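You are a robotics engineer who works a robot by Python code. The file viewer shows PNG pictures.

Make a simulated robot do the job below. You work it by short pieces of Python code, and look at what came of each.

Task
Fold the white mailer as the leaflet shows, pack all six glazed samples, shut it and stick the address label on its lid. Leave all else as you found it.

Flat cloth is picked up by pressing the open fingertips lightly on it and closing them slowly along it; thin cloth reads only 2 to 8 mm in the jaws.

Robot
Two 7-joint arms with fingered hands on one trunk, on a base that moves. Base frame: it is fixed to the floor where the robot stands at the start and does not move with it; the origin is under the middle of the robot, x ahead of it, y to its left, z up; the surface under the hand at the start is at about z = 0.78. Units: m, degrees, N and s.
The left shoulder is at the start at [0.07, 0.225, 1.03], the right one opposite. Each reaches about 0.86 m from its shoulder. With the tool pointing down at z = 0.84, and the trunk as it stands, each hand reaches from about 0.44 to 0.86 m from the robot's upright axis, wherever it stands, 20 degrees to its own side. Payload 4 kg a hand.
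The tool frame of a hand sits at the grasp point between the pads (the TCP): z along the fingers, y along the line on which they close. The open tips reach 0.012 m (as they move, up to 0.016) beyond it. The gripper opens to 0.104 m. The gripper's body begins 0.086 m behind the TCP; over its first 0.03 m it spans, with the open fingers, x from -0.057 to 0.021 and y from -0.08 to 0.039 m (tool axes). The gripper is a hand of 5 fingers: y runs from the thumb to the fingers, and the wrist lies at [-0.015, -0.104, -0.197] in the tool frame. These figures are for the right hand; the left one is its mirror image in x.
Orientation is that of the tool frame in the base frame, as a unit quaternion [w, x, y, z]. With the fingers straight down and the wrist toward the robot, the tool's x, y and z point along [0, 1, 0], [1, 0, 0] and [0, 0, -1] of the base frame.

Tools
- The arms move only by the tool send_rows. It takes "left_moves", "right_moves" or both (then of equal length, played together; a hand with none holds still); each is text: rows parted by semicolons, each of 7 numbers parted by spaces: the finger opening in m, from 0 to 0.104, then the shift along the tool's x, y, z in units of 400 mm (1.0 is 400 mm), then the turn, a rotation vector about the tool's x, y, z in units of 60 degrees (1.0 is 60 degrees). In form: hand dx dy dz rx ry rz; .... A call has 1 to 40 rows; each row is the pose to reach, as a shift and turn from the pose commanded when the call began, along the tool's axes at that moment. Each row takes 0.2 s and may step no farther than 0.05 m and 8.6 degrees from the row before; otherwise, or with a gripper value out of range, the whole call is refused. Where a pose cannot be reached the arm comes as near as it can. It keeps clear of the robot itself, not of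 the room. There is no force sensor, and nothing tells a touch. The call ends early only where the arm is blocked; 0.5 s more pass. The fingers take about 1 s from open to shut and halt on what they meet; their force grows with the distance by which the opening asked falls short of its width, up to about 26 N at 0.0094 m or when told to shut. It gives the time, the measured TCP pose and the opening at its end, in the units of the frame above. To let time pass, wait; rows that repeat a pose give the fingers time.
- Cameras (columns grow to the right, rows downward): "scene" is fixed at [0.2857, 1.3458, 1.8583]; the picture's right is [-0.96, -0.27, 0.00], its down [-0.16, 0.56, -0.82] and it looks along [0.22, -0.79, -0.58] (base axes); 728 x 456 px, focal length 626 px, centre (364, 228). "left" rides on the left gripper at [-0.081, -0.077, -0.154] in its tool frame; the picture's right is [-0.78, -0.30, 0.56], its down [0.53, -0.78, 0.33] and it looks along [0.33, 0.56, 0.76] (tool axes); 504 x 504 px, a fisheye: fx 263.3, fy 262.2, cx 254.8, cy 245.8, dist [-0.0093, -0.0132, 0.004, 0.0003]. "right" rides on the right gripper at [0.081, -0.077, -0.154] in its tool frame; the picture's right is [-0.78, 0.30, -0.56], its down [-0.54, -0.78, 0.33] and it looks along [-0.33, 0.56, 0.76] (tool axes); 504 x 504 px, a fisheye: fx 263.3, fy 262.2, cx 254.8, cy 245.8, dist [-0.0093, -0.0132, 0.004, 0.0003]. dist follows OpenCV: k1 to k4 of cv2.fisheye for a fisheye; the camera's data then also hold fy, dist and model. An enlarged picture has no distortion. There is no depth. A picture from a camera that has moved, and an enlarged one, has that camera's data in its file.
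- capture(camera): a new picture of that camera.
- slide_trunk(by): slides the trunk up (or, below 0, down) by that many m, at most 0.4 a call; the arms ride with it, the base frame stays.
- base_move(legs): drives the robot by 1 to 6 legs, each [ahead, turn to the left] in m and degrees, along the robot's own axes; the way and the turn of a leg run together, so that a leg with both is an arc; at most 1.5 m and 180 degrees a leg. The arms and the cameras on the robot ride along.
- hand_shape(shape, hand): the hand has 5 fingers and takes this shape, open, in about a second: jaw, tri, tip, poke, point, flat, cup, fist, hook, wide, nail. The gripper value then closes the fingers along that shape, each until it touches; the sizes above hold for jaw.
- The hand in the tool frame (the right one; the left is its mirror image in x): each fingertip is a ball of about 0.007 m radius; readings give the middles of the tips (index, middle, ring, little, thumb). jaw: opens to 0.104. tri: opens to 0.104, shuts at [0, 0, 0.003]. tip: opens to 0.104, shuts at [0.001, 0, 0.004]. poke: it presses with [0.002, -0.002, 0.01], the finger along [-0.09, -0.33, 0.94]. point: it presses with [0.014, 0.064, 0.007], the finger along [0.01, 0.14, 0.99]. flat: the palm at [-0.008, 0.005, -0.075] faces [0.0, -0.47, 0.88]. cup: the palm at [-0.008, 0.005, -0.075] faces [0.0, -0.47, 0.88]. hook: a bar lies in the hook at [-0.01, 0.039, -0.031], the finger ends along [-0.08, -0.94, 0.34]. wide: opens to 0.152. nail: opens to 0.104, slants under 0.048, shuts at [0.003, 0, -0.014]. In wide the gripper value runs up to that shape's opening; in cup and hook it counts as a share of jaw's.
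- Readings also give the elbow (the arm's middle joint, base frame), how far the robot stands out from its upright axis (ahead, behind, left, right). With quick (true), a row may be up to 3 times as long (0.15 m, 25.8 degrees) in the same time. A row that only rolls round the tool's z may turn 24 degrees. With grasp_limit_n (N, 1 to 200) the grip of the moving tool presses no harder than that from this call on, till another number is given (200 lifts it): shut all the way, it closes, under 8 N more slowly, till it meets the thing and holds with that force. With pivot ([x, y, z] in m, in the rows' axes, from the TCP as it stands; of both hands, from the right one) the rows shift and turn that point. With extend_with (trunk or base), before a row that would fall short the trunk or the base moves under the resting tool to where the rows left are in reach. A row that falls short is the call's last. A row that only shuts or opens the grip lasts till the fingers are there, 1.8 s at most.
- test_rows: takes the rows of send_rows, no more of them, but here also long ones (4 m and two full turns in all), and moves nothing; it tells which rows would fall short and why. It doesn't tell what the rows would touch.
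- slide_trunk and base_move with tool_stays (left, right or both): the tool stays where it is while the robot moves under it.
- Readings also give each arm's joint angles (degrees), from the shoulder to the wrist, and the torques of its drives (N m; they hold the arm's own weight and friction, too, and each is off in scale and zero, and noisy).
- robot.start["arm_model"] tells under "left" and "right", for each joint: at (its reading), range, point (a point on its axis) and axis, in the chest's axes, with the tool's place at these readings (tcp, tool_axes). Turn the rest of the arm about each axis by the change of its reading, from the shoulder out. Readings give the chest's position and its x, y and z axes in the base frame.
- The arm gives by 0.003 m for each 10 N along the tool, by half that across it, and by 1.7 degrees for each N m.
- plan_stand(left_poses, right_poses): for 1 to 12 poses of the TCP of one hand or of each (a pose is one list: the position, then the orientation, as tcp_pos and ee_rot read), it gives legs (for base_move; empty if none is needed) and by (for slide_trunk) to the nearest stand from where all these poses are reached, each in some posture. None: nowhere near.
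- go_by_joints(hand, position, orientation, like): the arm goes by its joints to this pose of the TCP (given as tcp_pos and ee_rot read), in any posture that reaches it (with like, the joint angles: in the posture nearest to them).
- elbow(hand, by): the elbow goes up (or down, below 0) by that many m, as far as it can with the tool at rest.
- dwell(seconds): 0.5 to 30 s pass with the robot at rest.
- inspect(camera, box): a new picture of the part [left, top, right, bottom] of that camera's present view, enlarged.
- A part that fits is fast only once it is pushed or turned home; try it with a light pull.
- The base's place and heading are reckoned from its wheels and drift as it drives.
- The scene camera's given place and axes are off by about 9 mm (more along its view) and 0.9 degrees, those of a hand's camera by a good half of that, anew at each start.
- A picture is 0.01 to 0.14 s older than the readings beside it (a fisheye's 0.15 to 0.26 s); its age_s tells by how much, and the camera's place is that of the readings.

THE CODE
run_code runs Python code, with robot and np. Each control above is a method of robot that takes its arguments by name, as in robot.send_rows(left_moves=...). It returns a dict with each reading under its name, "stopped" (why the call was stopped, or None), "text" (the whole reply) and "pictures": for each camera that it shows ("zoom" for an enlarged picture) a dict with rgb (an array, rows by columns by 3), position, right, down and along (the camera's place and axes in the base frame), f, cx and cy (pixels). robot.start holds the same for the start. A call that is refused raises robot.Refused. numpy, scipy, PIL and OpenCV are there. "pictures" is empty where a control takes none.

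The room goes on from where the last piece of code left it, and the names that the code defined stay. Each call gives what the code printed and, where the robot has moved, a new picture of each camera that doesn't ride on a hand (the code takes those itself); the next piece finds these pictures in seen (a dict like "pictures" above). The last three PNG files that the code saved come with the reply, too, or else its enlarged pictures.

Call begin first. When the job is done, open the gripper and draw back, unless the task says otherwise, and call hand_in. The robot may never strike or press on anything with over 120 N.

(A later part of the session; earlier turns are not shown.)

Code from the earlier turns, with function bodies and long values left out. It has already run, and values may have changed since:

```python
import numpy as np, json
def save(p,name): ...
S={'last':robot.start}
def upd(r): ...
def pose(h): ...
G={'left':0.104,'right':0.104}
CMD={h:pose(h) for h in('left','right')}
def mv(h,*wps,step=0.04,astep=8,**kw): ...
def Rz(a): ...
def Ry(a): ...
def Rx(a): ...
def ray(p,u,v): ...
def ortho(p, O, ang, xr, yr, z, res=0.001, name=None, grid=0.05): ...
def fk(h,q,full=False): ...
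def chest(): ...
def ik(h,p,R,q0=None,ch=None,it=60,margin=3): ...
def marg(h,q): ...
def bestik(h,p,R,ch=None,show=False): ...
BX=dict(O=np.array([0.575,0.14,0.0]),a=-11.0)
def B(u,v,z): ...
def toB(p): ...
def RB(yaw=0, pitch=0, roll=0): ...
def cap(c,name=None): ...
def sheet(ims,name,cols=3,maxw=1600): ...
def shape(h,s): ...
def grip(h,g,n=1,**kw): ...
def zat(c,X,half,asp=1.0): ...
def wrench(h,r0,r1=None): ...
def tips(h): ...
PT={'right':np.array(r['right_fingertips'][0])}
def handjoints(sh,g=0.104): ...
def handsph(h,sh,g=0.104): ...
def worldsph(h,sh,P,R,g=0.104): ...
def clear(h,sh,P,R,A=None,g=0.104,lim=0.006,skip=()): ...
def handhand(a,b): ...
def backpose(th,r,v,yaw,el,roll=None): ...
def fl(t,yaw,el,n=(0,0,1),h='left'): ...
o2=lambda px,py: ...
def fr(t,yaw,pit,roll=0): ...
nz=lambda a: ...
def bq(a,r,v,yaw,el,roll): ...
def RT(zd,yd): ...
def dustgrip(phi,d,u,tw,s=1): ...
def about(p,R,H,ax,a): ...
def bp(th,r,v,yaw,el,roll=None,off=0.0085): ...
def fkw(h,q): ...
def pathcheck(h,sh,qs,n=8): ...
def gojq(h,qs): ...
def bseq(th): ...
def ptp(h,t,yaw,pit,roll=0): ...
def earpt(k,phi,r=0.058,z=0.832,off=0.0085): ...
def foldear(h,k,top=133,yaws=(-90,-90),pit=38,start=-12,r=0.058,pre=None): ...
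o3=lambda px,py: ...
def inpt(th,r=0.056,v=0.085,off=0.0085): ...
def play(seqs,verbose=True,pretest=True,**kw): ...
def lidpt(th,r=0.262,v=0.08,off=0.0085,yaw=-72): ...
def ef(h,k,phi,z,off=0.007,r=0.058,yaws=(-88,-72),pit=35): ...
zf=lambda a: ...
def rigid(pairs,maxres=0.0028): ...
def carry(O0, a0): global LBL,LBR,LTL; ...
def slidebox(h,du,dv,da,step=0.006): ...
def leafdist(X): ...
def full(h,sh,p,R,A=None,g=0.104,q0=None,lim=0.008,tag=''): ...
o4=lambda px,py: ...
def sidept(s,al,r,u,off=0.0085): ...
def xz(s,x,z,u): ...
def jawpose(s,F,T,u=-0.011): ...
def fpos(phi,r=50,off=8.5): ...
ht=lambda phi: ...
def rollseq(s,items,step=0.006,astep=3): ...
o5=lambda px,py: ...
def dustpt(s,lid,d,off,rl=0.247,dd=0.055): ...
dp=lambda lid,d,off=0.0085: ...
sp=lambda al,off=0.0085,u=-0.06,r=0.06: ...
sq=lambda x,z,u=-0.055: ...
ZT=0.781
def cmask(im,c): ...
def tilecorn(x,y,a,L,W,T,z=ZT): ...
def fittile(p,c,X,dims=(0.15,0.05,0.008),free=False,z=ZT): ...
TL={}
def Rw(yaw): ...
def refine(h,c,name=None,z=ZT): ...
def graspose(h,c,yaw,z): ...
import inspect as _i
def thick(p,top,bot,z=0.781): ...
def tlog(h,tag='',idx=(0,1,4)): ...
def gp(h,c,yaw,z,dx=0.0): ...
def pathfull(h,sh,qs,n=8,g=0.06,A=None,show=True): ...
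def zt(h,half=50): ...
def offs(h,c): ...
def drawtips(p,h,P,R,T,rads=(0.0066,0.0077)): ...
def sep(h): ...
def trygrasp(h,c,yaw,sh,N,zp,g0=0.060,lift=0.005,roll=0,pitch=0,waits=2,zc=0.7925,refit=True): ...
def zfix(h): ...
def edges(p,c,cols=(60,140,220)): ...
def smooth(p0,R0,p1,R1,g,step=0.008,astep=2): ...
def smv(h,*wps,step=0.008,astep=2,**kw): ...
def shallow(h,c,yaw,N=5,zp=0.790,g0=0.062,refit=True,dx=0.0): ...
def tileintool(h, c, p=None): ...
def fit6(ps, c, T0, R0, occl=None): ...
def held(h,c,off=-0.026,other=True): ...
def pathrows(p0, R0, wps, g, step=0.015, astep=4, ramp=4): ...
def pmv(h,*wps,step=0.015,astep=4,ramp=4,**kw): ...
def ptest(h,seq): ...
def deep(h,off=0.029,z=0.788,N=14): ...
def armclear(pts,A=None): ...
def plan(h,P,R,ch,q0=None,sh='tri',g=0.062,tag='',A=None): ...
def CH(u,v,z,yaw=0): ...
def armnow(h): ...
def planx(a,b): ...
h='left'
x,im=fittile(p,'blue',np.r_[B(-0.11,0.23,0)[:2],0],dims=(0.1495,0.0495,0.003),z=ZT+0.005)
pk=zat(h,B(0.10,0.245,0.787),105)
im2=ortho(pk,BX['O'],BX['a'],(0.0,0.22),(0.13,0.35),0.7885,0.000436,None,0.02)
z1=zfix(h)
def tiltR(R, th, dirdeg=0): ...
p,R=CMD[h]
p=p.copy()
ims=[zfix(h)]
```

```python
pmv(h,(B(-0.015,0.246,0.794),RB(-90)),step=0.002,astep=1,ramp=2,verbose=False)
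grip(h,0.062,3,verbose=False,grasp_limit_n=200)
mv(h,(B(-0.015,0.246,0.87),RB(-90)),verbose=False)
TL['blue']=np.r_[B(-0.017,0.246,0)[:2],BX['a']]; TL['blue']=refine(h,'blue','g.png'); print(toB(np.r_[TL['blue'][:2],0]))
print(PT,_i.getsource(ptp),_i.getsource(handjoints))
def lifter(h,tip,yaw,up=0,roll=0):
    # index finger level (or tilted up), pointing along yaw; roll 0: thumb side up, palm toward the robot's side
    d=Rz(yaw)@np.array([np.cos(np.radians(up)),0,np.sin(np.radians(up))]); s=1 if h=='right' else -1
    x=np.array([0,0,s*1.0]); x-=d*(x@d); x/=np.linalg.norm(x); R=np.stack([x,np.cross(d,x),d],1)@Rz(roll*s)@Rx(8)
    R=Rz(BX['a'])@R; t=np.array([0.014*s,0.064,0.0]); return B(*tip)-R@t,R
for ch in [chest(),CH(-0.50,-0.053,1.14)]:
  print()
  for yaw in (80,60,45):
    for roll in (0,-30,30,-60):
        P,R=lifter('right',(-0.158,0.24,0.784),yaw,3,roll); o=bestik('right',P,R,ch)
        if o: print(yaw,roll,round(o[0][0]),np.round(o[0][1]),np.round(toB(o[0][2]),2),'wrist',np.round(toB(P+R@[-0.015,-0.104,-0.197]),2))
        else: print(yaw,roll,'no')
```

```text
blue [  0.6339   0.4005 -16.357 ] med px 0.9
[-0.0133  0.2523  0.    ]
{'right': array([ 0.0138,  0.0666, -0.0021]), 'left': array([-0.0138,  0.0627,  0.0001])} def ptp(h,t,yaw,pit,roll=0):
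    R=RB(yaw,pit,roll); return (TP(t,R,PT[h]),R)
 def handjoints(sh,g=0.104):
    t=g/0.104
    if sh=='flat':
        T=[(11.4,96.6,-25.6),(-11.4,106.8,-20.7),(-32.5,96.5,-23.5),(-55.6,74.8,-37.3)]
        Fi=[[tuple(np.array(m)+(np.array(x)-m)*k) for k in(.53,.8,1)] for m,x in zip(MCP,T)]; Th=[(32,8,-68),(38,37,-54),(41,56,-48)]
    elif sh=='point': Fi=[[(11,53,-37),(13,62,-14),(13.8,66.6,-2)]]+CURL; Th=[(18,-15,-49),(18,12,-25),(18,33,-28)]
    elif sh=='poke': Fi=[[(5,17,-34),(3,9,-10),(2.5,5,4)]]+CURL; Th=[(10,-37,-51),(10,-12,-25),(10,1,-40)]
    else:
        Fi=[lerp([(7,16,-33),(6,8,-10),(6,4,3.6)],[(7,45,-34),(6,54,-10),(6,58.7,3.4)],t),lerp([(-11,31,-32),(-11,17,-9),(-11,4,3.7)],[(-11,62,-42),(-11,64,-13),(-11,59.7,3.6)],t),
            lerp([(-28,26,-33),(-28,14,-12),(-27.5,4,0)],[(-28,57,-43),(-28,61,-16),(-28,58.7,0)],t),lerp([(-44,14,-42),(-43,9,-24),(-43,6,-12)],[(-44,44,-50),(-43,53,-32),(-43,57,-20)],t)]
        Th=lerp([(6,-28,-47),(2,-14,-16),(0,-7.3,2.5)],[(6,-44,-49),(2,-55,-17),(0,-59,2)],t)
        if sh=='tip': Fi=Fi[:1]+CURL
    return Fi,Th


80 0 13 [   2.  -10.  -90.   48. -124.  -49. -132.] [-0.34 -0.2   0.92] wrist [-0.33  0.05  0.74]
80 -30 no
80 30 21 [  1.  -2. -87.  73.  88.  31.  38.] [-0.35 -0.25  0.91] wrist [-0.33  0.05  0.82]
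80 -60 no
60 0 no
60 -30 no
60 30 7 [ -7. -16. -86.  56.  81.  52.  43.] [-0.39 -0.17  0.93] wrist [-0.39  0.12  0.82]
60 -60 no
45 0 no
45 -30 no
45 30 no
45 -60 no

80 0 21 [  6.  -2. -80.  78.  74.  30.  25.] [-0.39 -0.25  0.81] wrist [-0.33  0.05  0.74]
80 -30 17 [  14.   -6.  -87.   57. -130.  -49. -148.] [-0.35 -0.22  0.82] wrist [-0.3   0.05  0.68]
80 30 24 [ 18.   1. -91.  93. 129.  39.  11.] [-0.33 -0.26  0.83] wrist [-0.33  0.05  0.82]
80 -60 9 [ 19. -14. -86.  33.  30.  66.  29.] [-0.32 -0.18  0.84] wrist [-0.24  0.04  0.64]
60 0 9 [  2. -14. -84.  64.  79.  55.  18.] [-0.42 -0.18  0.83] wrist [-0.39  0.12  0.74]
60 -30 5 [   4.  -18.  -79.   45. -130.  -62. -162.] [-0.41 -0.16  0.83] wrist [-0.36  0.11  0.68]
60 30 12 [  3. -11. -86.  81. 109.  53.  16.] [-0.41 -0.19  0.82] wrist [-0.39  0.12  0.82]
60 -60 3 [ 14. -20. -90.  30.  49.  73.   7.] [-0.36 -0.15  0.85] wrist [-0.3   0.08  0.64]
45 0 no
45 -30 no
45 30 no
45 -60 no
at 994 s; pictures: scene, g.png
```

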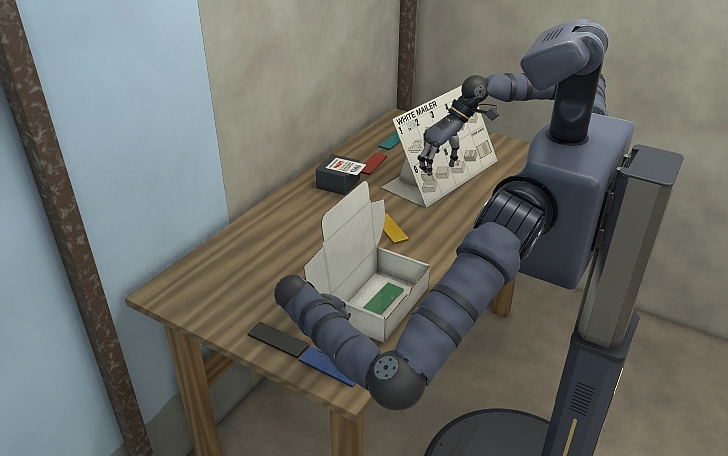

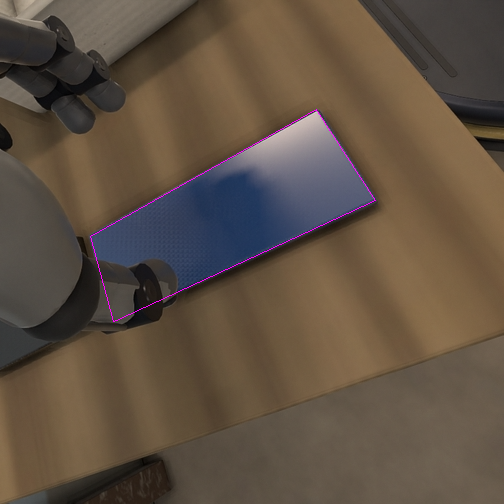

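```python
def tabclear(W,r):
    Wb=np.array([toB(w) for w in np.atleast_2d(W)]); lo=np.array([-0.139,-1.11,0.70]); hi=np.array([0.58,0.338,0.781])
    d=np.linalg.norm(np.maximum(np.maximum(lo-Wb,Wb-hi),0),axis=1)-r; return d
def qcheck(h,sh,q,g=0.104,tag=''):
    P,R=fkw(h,q); N,Cs,r=handsph(h,sh,g); W=P+Cs@R.T; c,C=chest(); pts=fk(h,q,True)[2]@C.T+c
    arm=np.vstack([np.linspace(pts[3],pts[5],8),np.linspace(pts[2],pts[3],5)]); d=tabclear(W,r); i=d.argmin()
    print(tag,np.round(q).astype(int),np.round(toB(P),3),'tab',N[i],round(d[i]*1000),'armtab',round(tabclear(arm,0.055).min()*1000),'arm',armclear(pts),'leaf %d'%((leafdist(W)-r).min()*1000),{k:v for k,v in clear(h,sh,P,R,None,g,0.04).items() if k!='table'})
def qpath(h,sh,qs,n=6,g=0.104):
    for a,b in zip(qs[:-1],qs[1:]):
        for s in np.linspace(0,1,n+1)[1:]: qcheck(h,sh,np.array(a)*(1-s)+np.array(b)*s,g)
qT=ik('right',*lifter('right',(-0.160,0.25,0.770),78,8,30),[1,-2,-87,73,88,31,38])[0]; qcheck('right','point',qT,tag='T'); print(marg('right',qT))
qM=ik('right',*lifter('right',(-0.19,0.0,0.85),78,0,40),qT)[0]; qcheck('right','point',qM,tag='M')
q0=np.array(S['last']['right_joint angles']); print(q0)
qA=ik('right',B(-0.10,-0.28,0.98),RB(70,25),q0)[0]
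qpath('right','point',[q0,qA,qM,qT],4)
```

```text
T [  1  -7 -90  61  72  37  58] [-0.223  0.252  0.788] tab idxD 12 armtab 145 arm (209, 'front', 476) leaf 647 {}
15.81268254994994
M [-15  41 -73 123 109  23  19] [-0.248  0.003  0.88 ] tab idxD 76 armtab 203 arm (247, 'sR', 489) leaf 508 {}
[ 72.9  80.6 -72.9 124.7 100.  -56.4 -20.7]
 [ 72  85 -80 126 111 -50 -38] [-0.043 -0.295  1.018] tab idxD 239 armtab 366 arm (320, 'dR', 316) leaf 283 {}
 [ 71  89 -87 128 123 -43 -55] [-0.07  -0.284  1.003] tab idxD 233 armtab 334 arm (320, 'dR', 317) leaf 299 {}
 [ 70  93 -93 130 134 -36 -72] [-0.088 -0.278  0.992] tab idxD 230 armtab 304 arm (329, 'dR', 324) leaf 309 {}
 [  69   97 -100  132  146  -29  -90] [-0.1  -0.28  0.98] tab thM 218 armtab 279 arm (344, 'dR', 337) leaf 311 {}
 [ 48  83 -93 129 136 -16 -63] [-0.134 -0.217  0.908] tab litM 138 armtab 204 arm (290, 'dR', 316) leaf 314 {}
 [ 27  69 -87 127 127  -3 -35] [-0.183 -0.132  0.868] tab litP 74 armtab 143 arm (218, 'sR', 340) leaf 341 {}
 [  6  55 -80 125 118  10  -8] [-0.227 -0.048  0.864] tab palm 67 armtab 142 arm (201, 'sR', 404) leaf 415 {}
 [-15  41 -73 123 109  23  19] [-0.248  0.003  0.88 ] tab idxD 76 armtab 203 arm (247, 'sR', 489) leaf 508 {}
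 [-11  29 -77 108 100  27  29] [-0.238  0.055  0.824] tab idxD 35 armtab 178 arm (233, 'front', 481) leaf 523 {}
 [ -7  17 -81  92  91  30  39] [-0.232  0.116  0.79 ] tab idxD 25 armtab 165 arm (232, 'front', 470) leaf 557 {}
 [ -3   5 -85  76  81  34  48] [-0.227  0.184  0.779] tab idxD 18 armtab 156 arm (227, 'front', 466) leaf 601 {}
 [  1  -7 -90  61  72  37  58] [-0.223  0.252  0.788] tab idxD 12 armtab 145 arm (209, 'front', 476) leaf 647 {}
at 994 s; pictures: none, as the robot has not moved
```

```python
shallow(h,'blue',-90,refit=False)
p,R=CMD[h]; p=p.copy(); p[2]=0.792
pmv(h,(p,R),(B(-0.05,0.225,0.792),RB(-90)),(B(-0.098,0.225,0.792),RB(-90)),step=0.008,astep=2); print(sep(h))
grip(h,0.064,3,verbose=False,grasp_limit_n=200)
shape('right','point')
gojq('right',[qA,qM])
qT0=ik('right',*lifter('right',(-0.175,0.15,0.755),78,8,30),qT)[0]; qpath('right','point',[qM,qT0],3)
gojq('right',[qT0])
upd(robot.dwell(seconds=0.5)); pl=cap('left'); pr=cap('right'); sheet([pl,pr,zfix('left')],'a.png',3); print(tips('right')[0],S['last']['right_fingertips'][0])
```

```text
down tcpz 10.2 tipz [6.5 6.4 7.5] tool [[-9.1, 37.6, 3.7], [9.5, 36.4, 3.9], [1.2, -39.1, 2.6]] gap 0.0622
   F [0.2 0.6 2.8]
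shut tcpz 10.1 tipz [6.2 5.9 6.6] tool [[-8.0, 29.9, 3.9], [9.0, 29.6, 4.2], [0.4, -31.9, 3.5]] gap 0.0469
   F [-0.2  0.   3.2] sep 61.8
left at [0.5446 0.397  0.7925] err [-0.0004  0.0001  0.0005] aerr 0.3 gap 0.0462 t 1001.4 q [-4.6, 65.7, -27.1, 109.8, 92.2, -56.4, -75.5]
61.3
right [-0.1014 -0.2793  0.9795] [58.0, 97.4, -88.0, 132.2, 147.5, -28.9, -90.4] 1006.8
right [-0.2456  0.0033  0.8731] [-15.6, 41.4, -72.8, 123.5, 109.5, 22.8, 18.4] 1010.0
 [-11  31 -78 108  95  28  33] [-0.239  0.045  0.818] tab idxD 33 armtab 177 arm (235, 'front', 476) leaf 518 {}
 [ -6  20 -83  92  82  33  46] [-0.235  0.095  0.785] tab idxD 27 armtab 167 arm (236, 'front', 460) leaf 544 {}
 [ -2  10 -88  77  68  37  60] [-0.238  0.152  0.773] tab idxD 27 armtab 160 arm (227, 'sR', 449) leaf 577 {}
right [-0.2381  0.1513  0.773 ] [-3.0, 10.0, -85.8, 77.2, 65.9, 35.7, 60.8] 1012.0
[-0.1768  0.1503  0.754 ] [0.0124, 0.0628, 0.0008]
at 1012 s; pictures: scene, a.png
```

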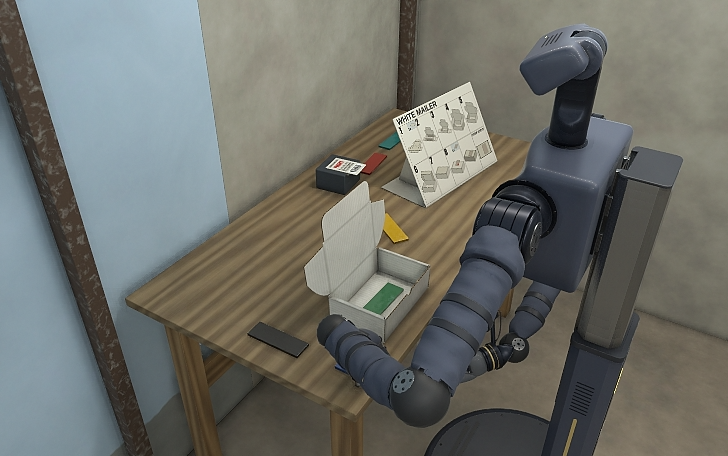

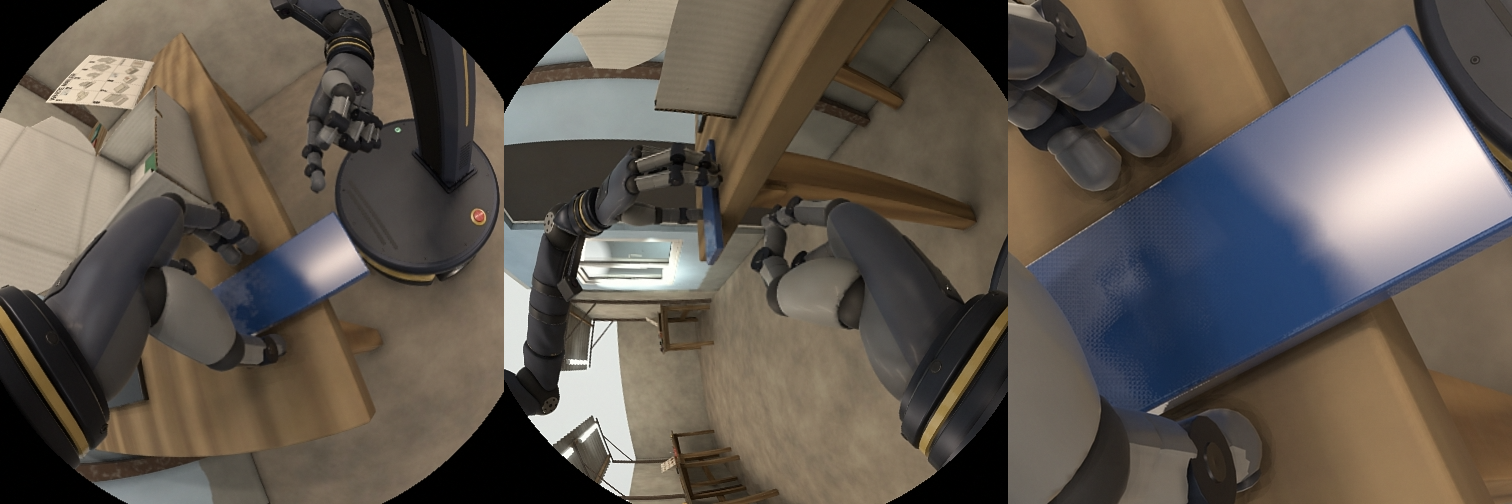

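```python
T=tips('right'); print(np.round((T-T[0])*1000,1))
z=zat('right',B(-0.14,0.225,0.78),60); save(z,'a.png')
P,R=pose('right'); N,Cs,r=handsph('right','point'); W=np.array([toB(w) for w in P+Cs@R.T])-T[0]
for n,w,rr in zip(N,W,r):
    if n in('idxD','idxM','thD','thM'): print(n,np.round(w*1000),round(rr*1000,1))
```

```text
[[  0.    0.    0. ]
 [-77.2 -53.    1.5]
 [-87.2 -56.1 -11.2]
 [-94.5 -56.2 -21.5]
 [-27.9 -29.   14.2]]
idxM [-13. -37.  -4.] 8.5
idxM [ -9. -29.  -4.] 8.3
idxM [ -5. -22.  -3.] 8.2
idxM [ -2. -15.  -2.] 8.0
idxD [ -2. -15.  -2.] 8.0
idxD [  0. -11.  -2.] 7.7
idxD [ 2. -7. -1.] 7.3
idxD [ 4. -3. -1.] 7.0
thM [-70. -51.  31.] 10.0
thM [-62. -43.  29.] 9.5
thM [-53. -35.  26.] 9.0
thM [-44. -27.  24.] 8.5
thD [-44. -27.  24.] 8.5
thD [-38. -28.  20.] 8.0
thD [-32. -29.  17.] 7.5
thD [-26. -30.  13.] 7.0
at 1012 s; pictures: a.png
```

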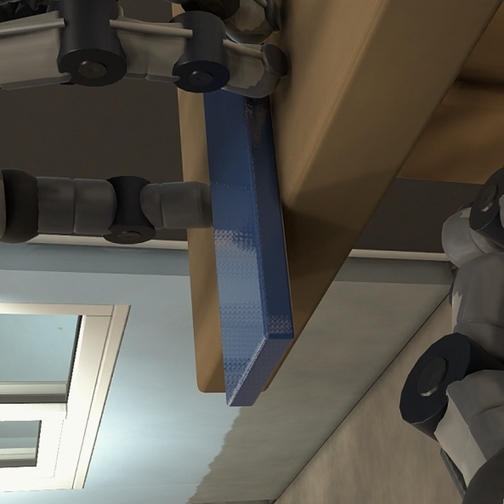

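```python
def lp(tip,h='right'): return lifter(h,tip,78 if h=='right' else -78,8,30)
pmv('right',lp((-0.163,0.17,0.756)),lp((-0.161,0.231,0.758)),lp((-0.161,0.231,0.769)),step=0.01)
upd(robot.dwell(seconds=0.5)); print(tips('right')[0]); ims=[zat('right',B(-0.14,0.225,0.785),70),zfix('left')]
pmv('right',lp((-0.161,0.231,0.784)),step=0.003,ramp=2)
upd(robot.dwell(seconds=0.5)); print(tips('right')[0]); ims+=[zat('right',B(-0.14,0.225,0.785),70),zfix('left')]
sheet(ims,'a.png',2)
```

```text
right at [0.4262 0.4377 0.7874] err [ 0.0005 -0.0001  0.0003] aerr 0.3 gap 0.0001 t 1015.9 q [-3.2, -2.9, -82.9, 67.6, 66.7, 32.4, 57.2]
[-0.1624  0.2318  0.7685]
right at [0.4267 0.4379 0.802 ] err [ 0.001   0.0001 -0.0001] aerr 0.3 gap 0.0961 t 1018.0 q [-2.0, -1.9, -84.9, 71.2, 73.6, 32.8, 51.4]
[-0.1607  0.2316  0.7844]
at 1019 s; pictures: scene, a.png
```

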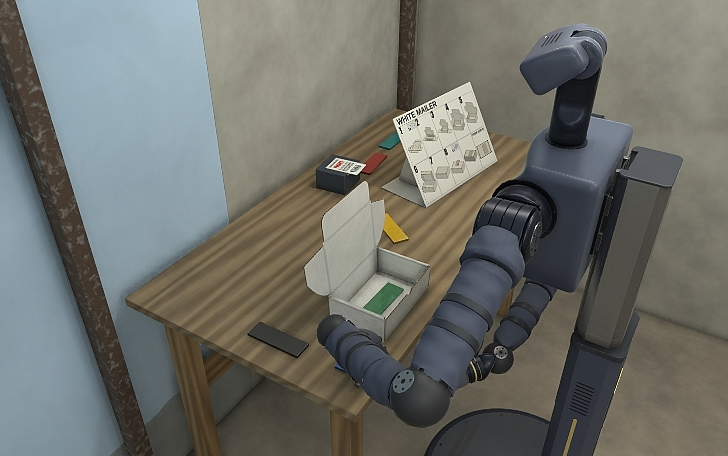

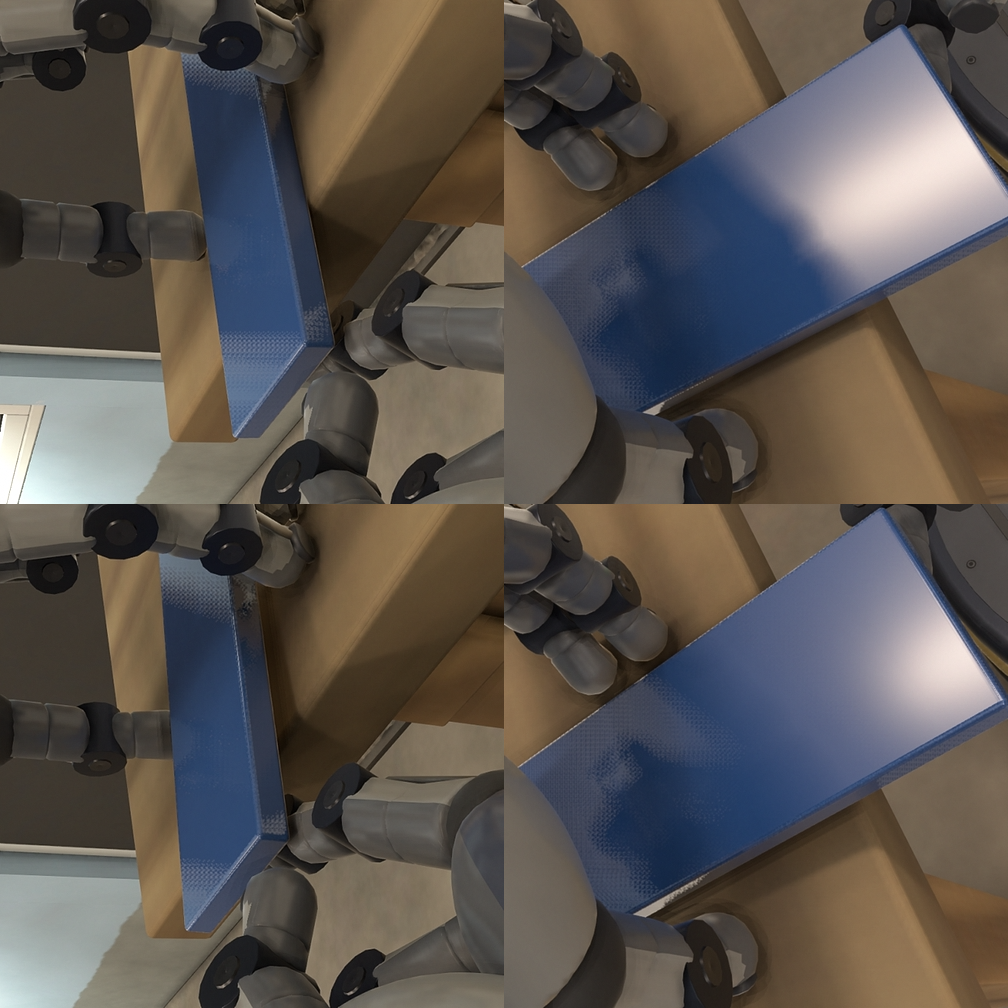

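```python
def onv(p,u,v,vv):
    o,d=ray(p,u,v); ob=toB(o); db=Rz(-BX['a'])@d; return ob+db*(vv-ob[1])/db[1]
print('top',onv(ims[0],303,345,0.2),onv(ims[2],259,333,0.2),'bot',onv(ims[0],333,346,0.2),onv(ims[2],288,334,0.2))
h='left'; p,R=CMD[h]
mv(h,(np.r_[p[:2],0.7925],tiltR(R,3,180)),verbose=False); r0=dict(S['last'])
grip(h,0.0,6,grasp_limit_n=14,verbose=False); tlog(h,'shut'); print(np.round(wrench(h,r0),1),sep(h))
ims=[zat('right',B(-0.11,0.215,0.79),50),zfix('left')]
upd(robot.dwell(seconds=1)); tlog(h,'wait'); ims+=[zat('right',B(-0.11,0.215,0.79),50),zfix('left')]
sheet(ims,'a.png',2)
```

```text
top [-0.1768  0.2     0.7895] [-0.1753  0.2     0.7996] bot [-0.1765  0.2     0.7824] [-0.175   0.2     0.7926]
shut tcpz 12.4 tipz [8.2 8.3 8.7] tool [[-9.3, 28.1, 4.5], [8.8, 29.3, 3.6], [-0.2, -30.4, 3.8]] gap 0.0433
[-1.  -0.6 -0.6] 58.5
wait tcpz 12.4 tipz [8.2 8.3 8.7] tool [[-9.3, 28.1, 4.5], [8.8, 29.3, 3.6], [-0.2, -30.4, 3.8]] gap 0.0432
at 1023 s; pictures: scene, a.png
```

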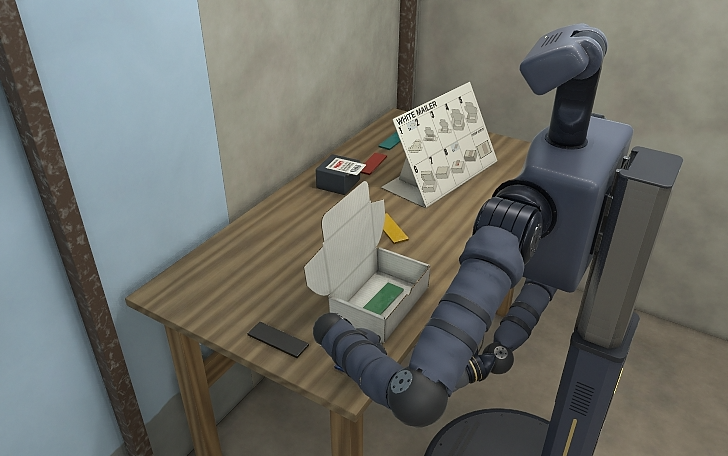

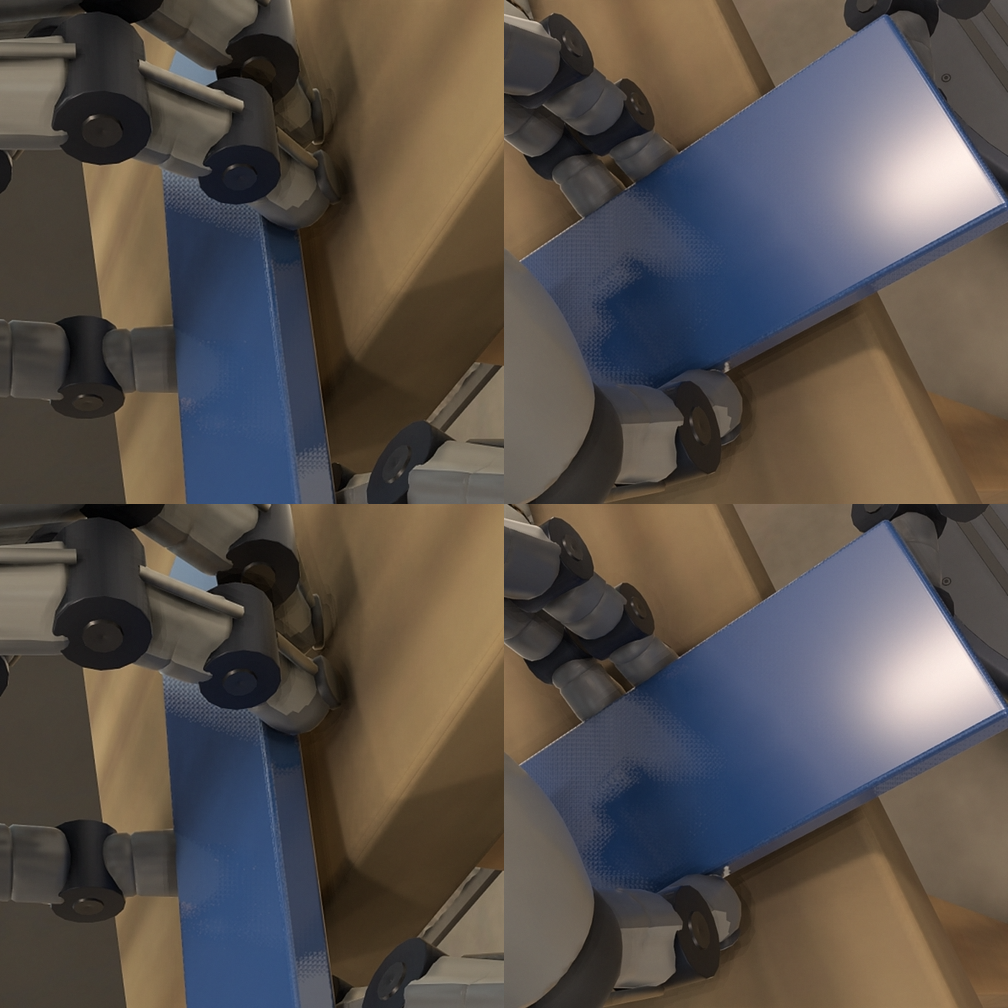

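```python
p,R=CMD[h]; ims=[zfix(h)]
pmv(h,(p+[0,0,0.009],R),step=0.003,ramp=2,verbose=False); ims.append(zfix(h)); print(sep(h))
assert sep(h)>56
pmv(h,(B(-0.04,0.23,0.803),RB(-90)),step=0.008,astep=2,verbose=False); ims.append(zfix(h)); print(sep(h))
assert sep(h)>56
mv2l=pathrows(*CMD[h],[(B(-0.03,0.235,0.804),RB(-2))],0.0,0.01,4)
mv2r=pathrows(*CMD['right'],[lp((-0.19,0.17,0.76)),lifter('right',(-0.20,-0.10,0.80),78,0,40)],G['right'],0.02,4)
play({'left':mv2l,'right':mv2r}); ims.append(zfix(h)); print(sep(h))
sheet(ims,'a.png',2)
```

```text
58.9
58.9
left at [0.6135 0.3893 0.8043] err [0.0003 0.001  0.0003] aerr 0.2 gap 0.0416 t 1032.1 q [-19.9, 42.7, -7.3, 125.2, 18.2, -60.5, 30.9]
right at [0.3038 0.1293 0.831 ] err [-0.0008 -0.0004  0.001 ] aerr 0.2 gap 0.0964 t 1032.1 q [-4.8, 57.2, -86.7, 117.0, 73.9, 33.0, 64.3]
59.1
at 1032 s; pictures: scene, a.png
```

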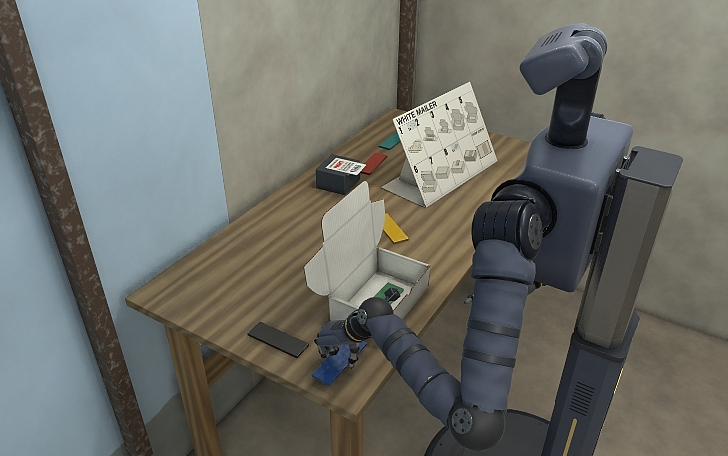

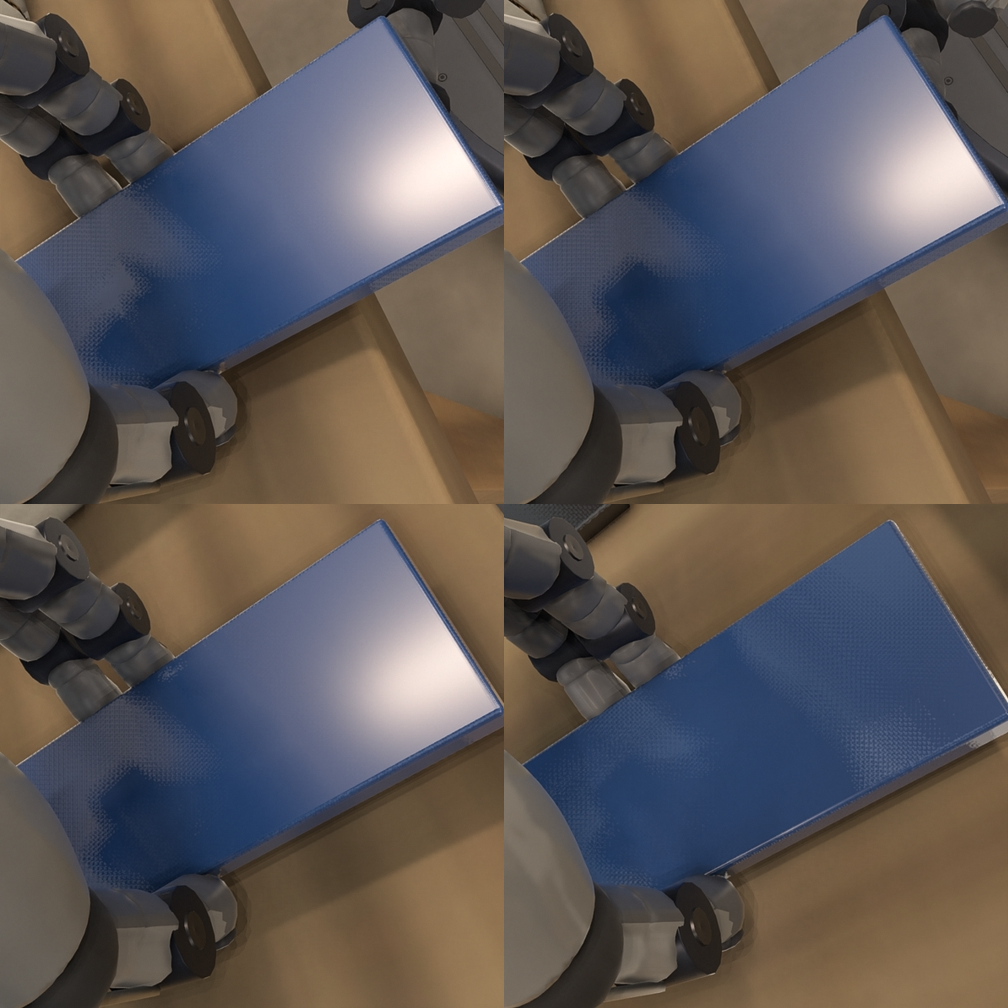

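```python
def place(h,n,u=-0.003,v=0.0,yaw=-2,start=None):
    zt_=0.7917+0.008*n   # TCP height with the sample lying on n others
    p,R=CMD[h]; pb=toB(p); Rr=RB(yaw)
    pmv(h,(B(pb[0],pb[1],0.885),Rr),(B(u,v,0.885),Rr),(B(u,v,zt_+0.010),Rr),step=0.014)
    r0=dict(S['last']); ims=[zfix(h)]; print('sep',sep(h))
    pmv(h,(B(u,v,zt_-0.002),Rr),step=0.003,ramp=2,verbose=False); print('F',np.round(wrench(h,r0),1)); tlog(h); ims.append(zfix(h)); ims.append(cap(h))
    return ims
pmv(h,(B(-0.01,0.225,0.81),RB(-2)),step=0.008,ramp=2,verbose=False)
ims=place(h,1,-0.003,0.002); sheet(ims,'a.png',3)
```

```text
left at [0.5779 0.1567 0.8103] err [0.001  0.0001 0.0006] aerr 0.2 gap 0.0422 t 1039.8 q [6.1, 15.8, -43.8, 117.6, -10.1, -84.3, 44.8]
sep 59.89999999999999
F [ 1.8 -0.6 -1. ]
 tcpz 17.2 tipz [12.8 12.6 13.3] tool [[-9.2, 28.7, 4.3], [7.7, 29.1, 4.6], [-0.8, -31.2, 3.9]] gap 0.0422
at 1041 s; pictures: scene, a.png
```

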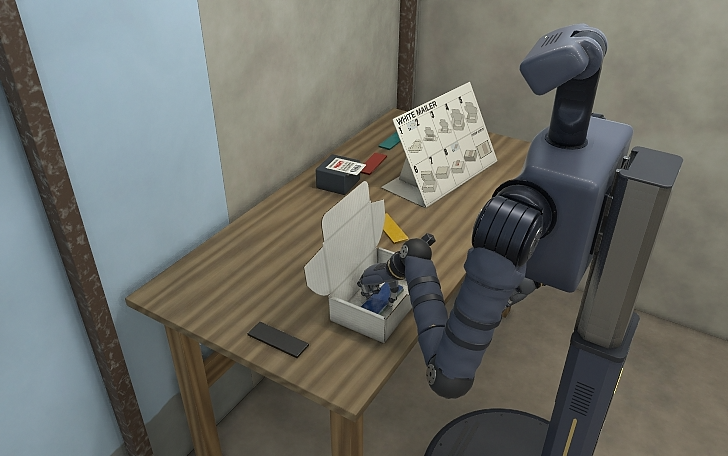

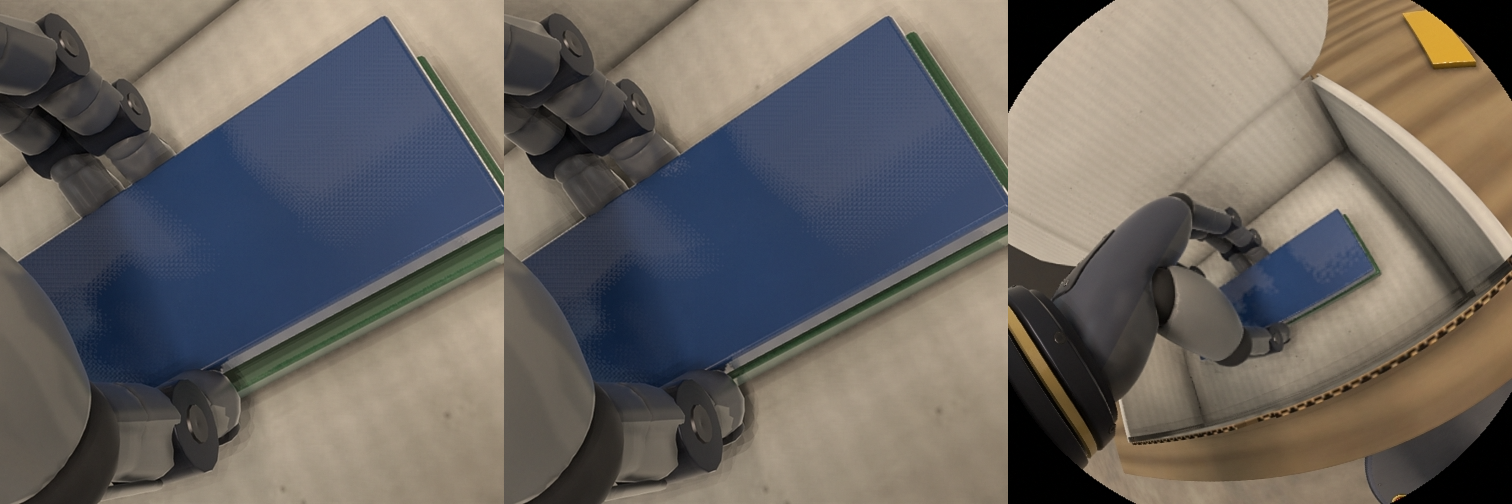

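```python
def settle(h,maxmm=6):
    upd(robot.dwell(seconds=0.5)); p,R=CMD[h]; p=p.copy(); r0=dict(S['last'])
    for k in range(int(maxmm/1.5)):
        p=p-[0,0,0.0015]; mv(h,(p,R),verbose=False); F=wrench(h,r0); print('z %.4f'%p[2],np.round(F,1))
        if F[2]>2.2: break
settle(h)
grip(h,0.062,4,verbose=False,grasp_limit_n=200)
p,R=CMD[h]; mv(h,(p+[0,0,0.03],R),(B(-0.01,0.0,0.90),RB(0)),step=0.02,verbose=False); upd(robot.dwell(seconds=0.5))
save(zat(h,B(0,0,0.80),105),'a.png')
```

```text
z 0.7962 [-1.3  1.2  4. ]
at 1046 s; pictures: scene, a.png
```

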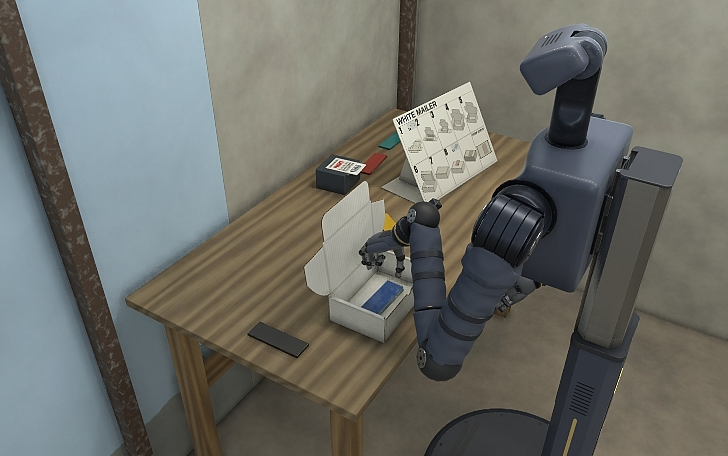

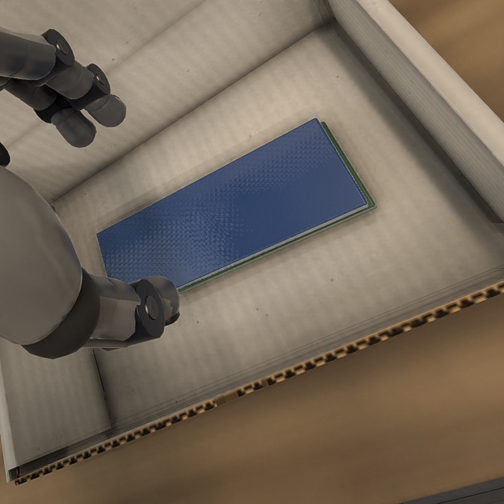

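```python
TL['black']=np.r_[B(0.145,0.246,0)[:2],BX['a']-0.3]
mv(h,(B(-0.02,0.22,0.90),RB(-5)),(B(0.0,0.25,0.88),RB(-85)),(B(0.12,0.25,0.86),RB(-90)),verbose=False)
shallow(h,'black',-90,refit=False); ims=[zfix(h)]
p,R=CMD[h]; p=p.copy(); p[2]=0.7915
pmv(h,(p,R),(B(0.0,0.225,0.7915),RB(-90)),(B(-0.098,0.225,0.7915),RB(-90)),step=0.009,astep=2); print(sep(h)); ims.append(zfix(h))
grip(h,0.064,3,verbose=False,grasp_limit_n=200)
pmv('right',lp((-0.19,0.10,0.76)),lp((-0.165,0.16,0.756)),step=0.025,astep=5)
upd(robot.dwell(seconds=0.5)); ims.append(zat('right',B(-0.14,0.225,0.785),70)); sheet(ims,'a.png',3)
```

```text
down tcpz 11.5 tipz [7.5 7.7 7.5] tool [[-9.3, 38.1, 4.0], [8.3, 38.0, 3.9], [-1.3, -38.8, 3.9]] gap 0.0635
   F [-2.   1.   5.2]
shut tcpz 11.6 tipz [7.5 7.  9.4] tool [[-7.7, 29.2, 4.1], [9.8, 28.6, 4.6], [0.1, -32.1, 2.2]] gap 0.0459
   F [-1.  -0.2  5.1] sep 61.3
left at [0.5472 0.3956 0.7924] err [ 0.0022 -0.0013  0.0009] aerr 0.3 gap 0.0438 t 1062.3 q [-9.2, 60.9, -17.9, 110.5, 88.9, -63.0, -75.1]
60.5
right at [0.4017 0.3704 0.7747] err [-0.0012 -0.0001  0.0006] aerr 0.2 gap 0.0964 t 1067.5 q [-1.4, 8.6, -86.3, 76.2, 67.7, 35.2, 60.2]
at 1068 s; pictures: scene, a.png
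```

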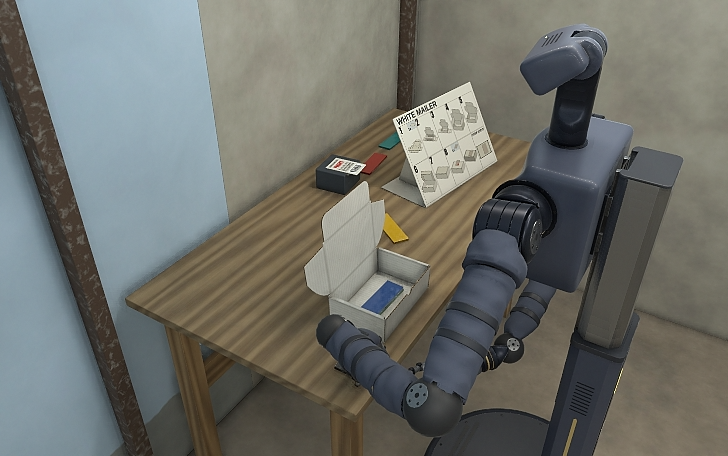

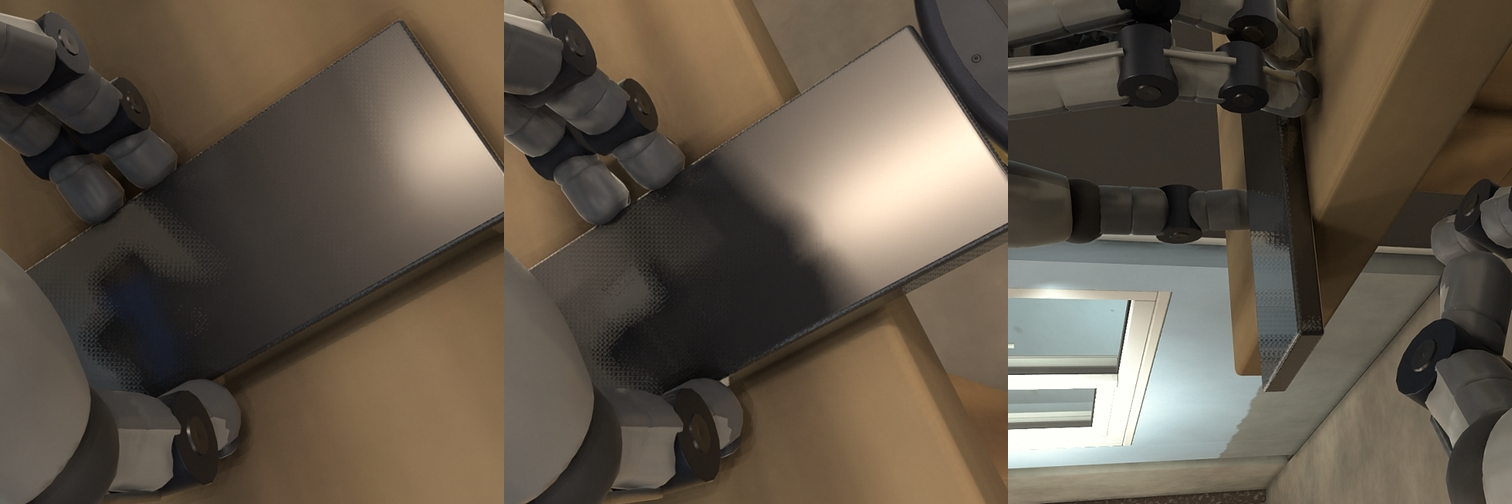

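```python
print(onv(ims[2],294,333,0.2))
p,R=CMD[h]; mv(h,(B(-0.101,0.224,0.7935),R),verbose=False)
pmv('right',lp((-0.161,0.231,0.758)),lp((-0.161,0.231,0.769)),step=0.01,verbose=False)
pmv('right',lp((-0.161,0.231,0.784)),step=0.003,ramp=2,verbose=False); print(tips('right')[0])
mv(h,(B(-0.101,0.224,0.7915),tiltR(R,3,180)),verbose=False); r0=dict(S['last'])
ims=[zat('right',B(-0.14,0.225,0.785),70)]
grip(h,0.0,6,grasp_limit_n=14,verbose=False); tlog(h,'shut'); print(np.round(wrench(h,r0),1),sep(h))
ims+=[zat('right',B(-0.11,0.215,0.79),50),zfix('left')]
sheet(ims,'a.png',3)
```

```text
[-0.1766  0.2     0.7874]
[-0.1621  0.2311  0.7835]
shut tcpz 11.4 tipz [7.7 7.1 7.7] tool [[-9.1, 25.7, 4.2], [8.9, 25.4, 3.9], [0.3, -34.2, 3.7]] gap 0.0427
[-1.5  0.9 -0.2] 59.9
at 1077 s; pictures: scene, a.png
```

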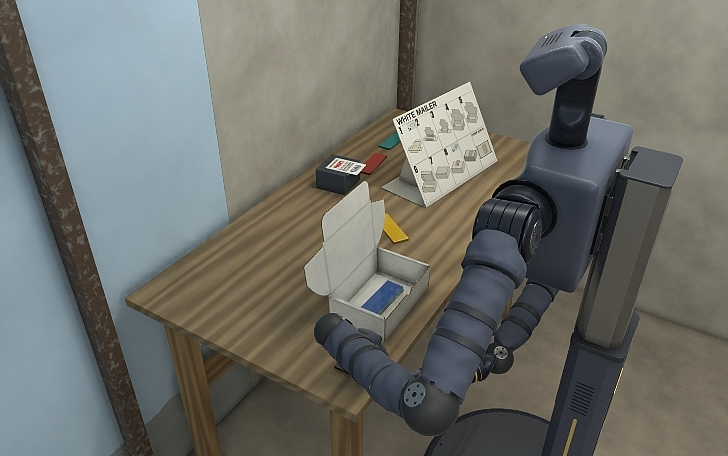

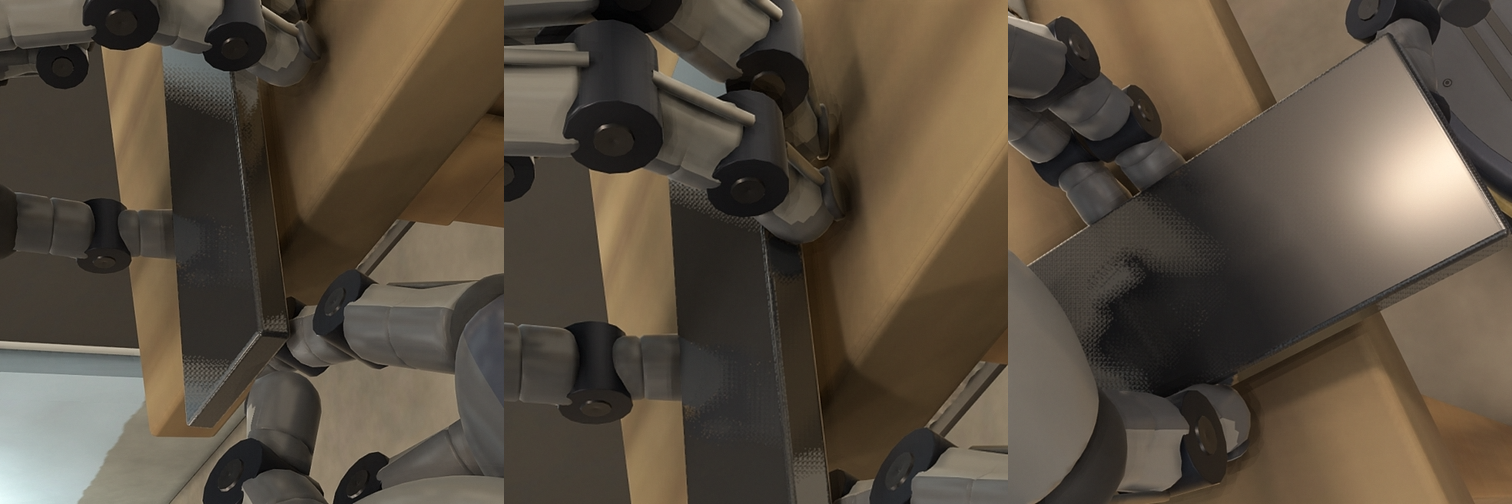

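```python
p,R=CMD[h]; ims=[zfix(h)]
pmv(h,(p+[0,0,0.009],R),step=0.003,ramp=2,verbose=False); assert sep(h)>56
pmv(h,(B(-0.04,0.23,0.803),RB(-90)),step=0.008,astep=2,verbose=False); assert sep(h)>56
mv2l=pathrows(*CMD[h],[(B(-0.02,0.23,0.805),RB(-2))],0.0,0.01,4)
mv2r=pathrows(*CMD['right'],[lp((-0.19,0.17,0.76)),lifter('right',(-0.20,-0.10,0.80),78,0,40)],G['right'],0.02,4)
play({'left':mv2l,'right':mv2r}); ims.append(zfix(h)); print(sep(h))
sheet(ims,'a.png',2)
```

```text
left at [0.6226 0.3811 0.8052] err [0.0011 0.0003 0.0002] aerr 0.2 gap 0.042 t 1086.2 q [-18.2, 32.6, -2.8, 124.4, 17.7, -65.0, 20.6]
right at [0.3065 0.1294 0.8317] err [ 0.0019 -0.0003  0.0017] aerr 0.2 gap 0.0957 t 1086.2 q [-6.2, 57.2, -84.6, 116.9, 72.4, 31.7, 65.6]
60.9
at 1086 s; pictures: scene, a.png
```

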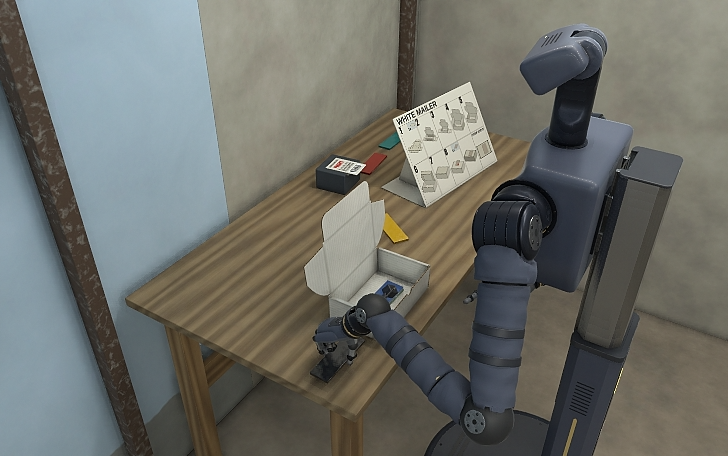

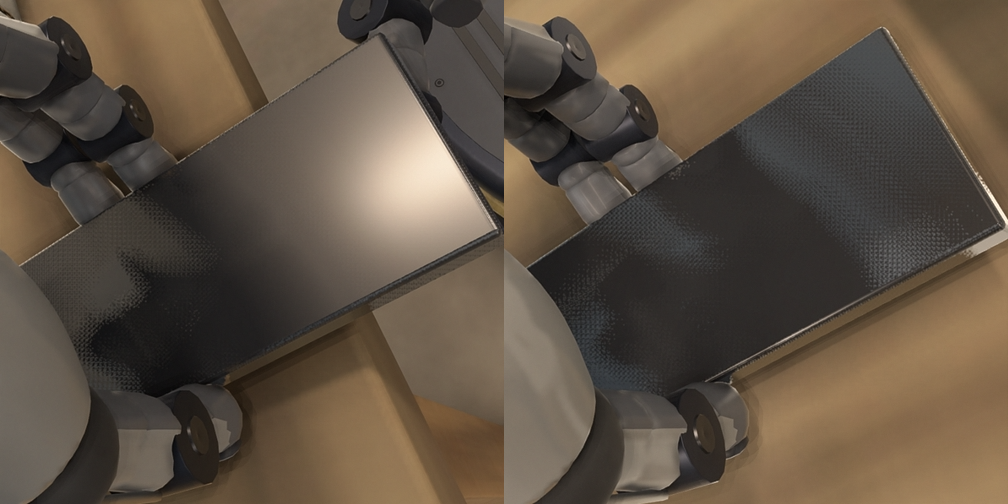

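```python
r=upd(robot.elbow(hand='left',by=0.04)); print(r['left_joint angles'],toB(pose(h)[0]),sep(h)); assert sep(h)>56
ims=place(h,2,-0.001,-0.001); sheet(ims,'a.png',3)
```

```text
[-16.5, 44.2, -10.9, 124.4, 17.4, -61.3, 33.8] [-0.0194  0.2291  0.8065] 60.9
left at [0.5773 0.1536 0.8176] err [-0.0007  0.0005 -0.0001] aerr 0.2 gap 0.042 t 1093.7 q [8.3, 16.4, -45.5, 118.0, -9.3, -86.1, 46.5]
sep 60.1
F [-0.4  1.6  1.8]
 tcpz 26.0 tipz [21.6 22.5 23.3] tool [[-9.4, 26.0, 4.4], [9.1, 26.1, 3.5], [-0.3, -34.1, 2.7]] gap 0.0416
at 1095 s; pictures: scene, a.png
```

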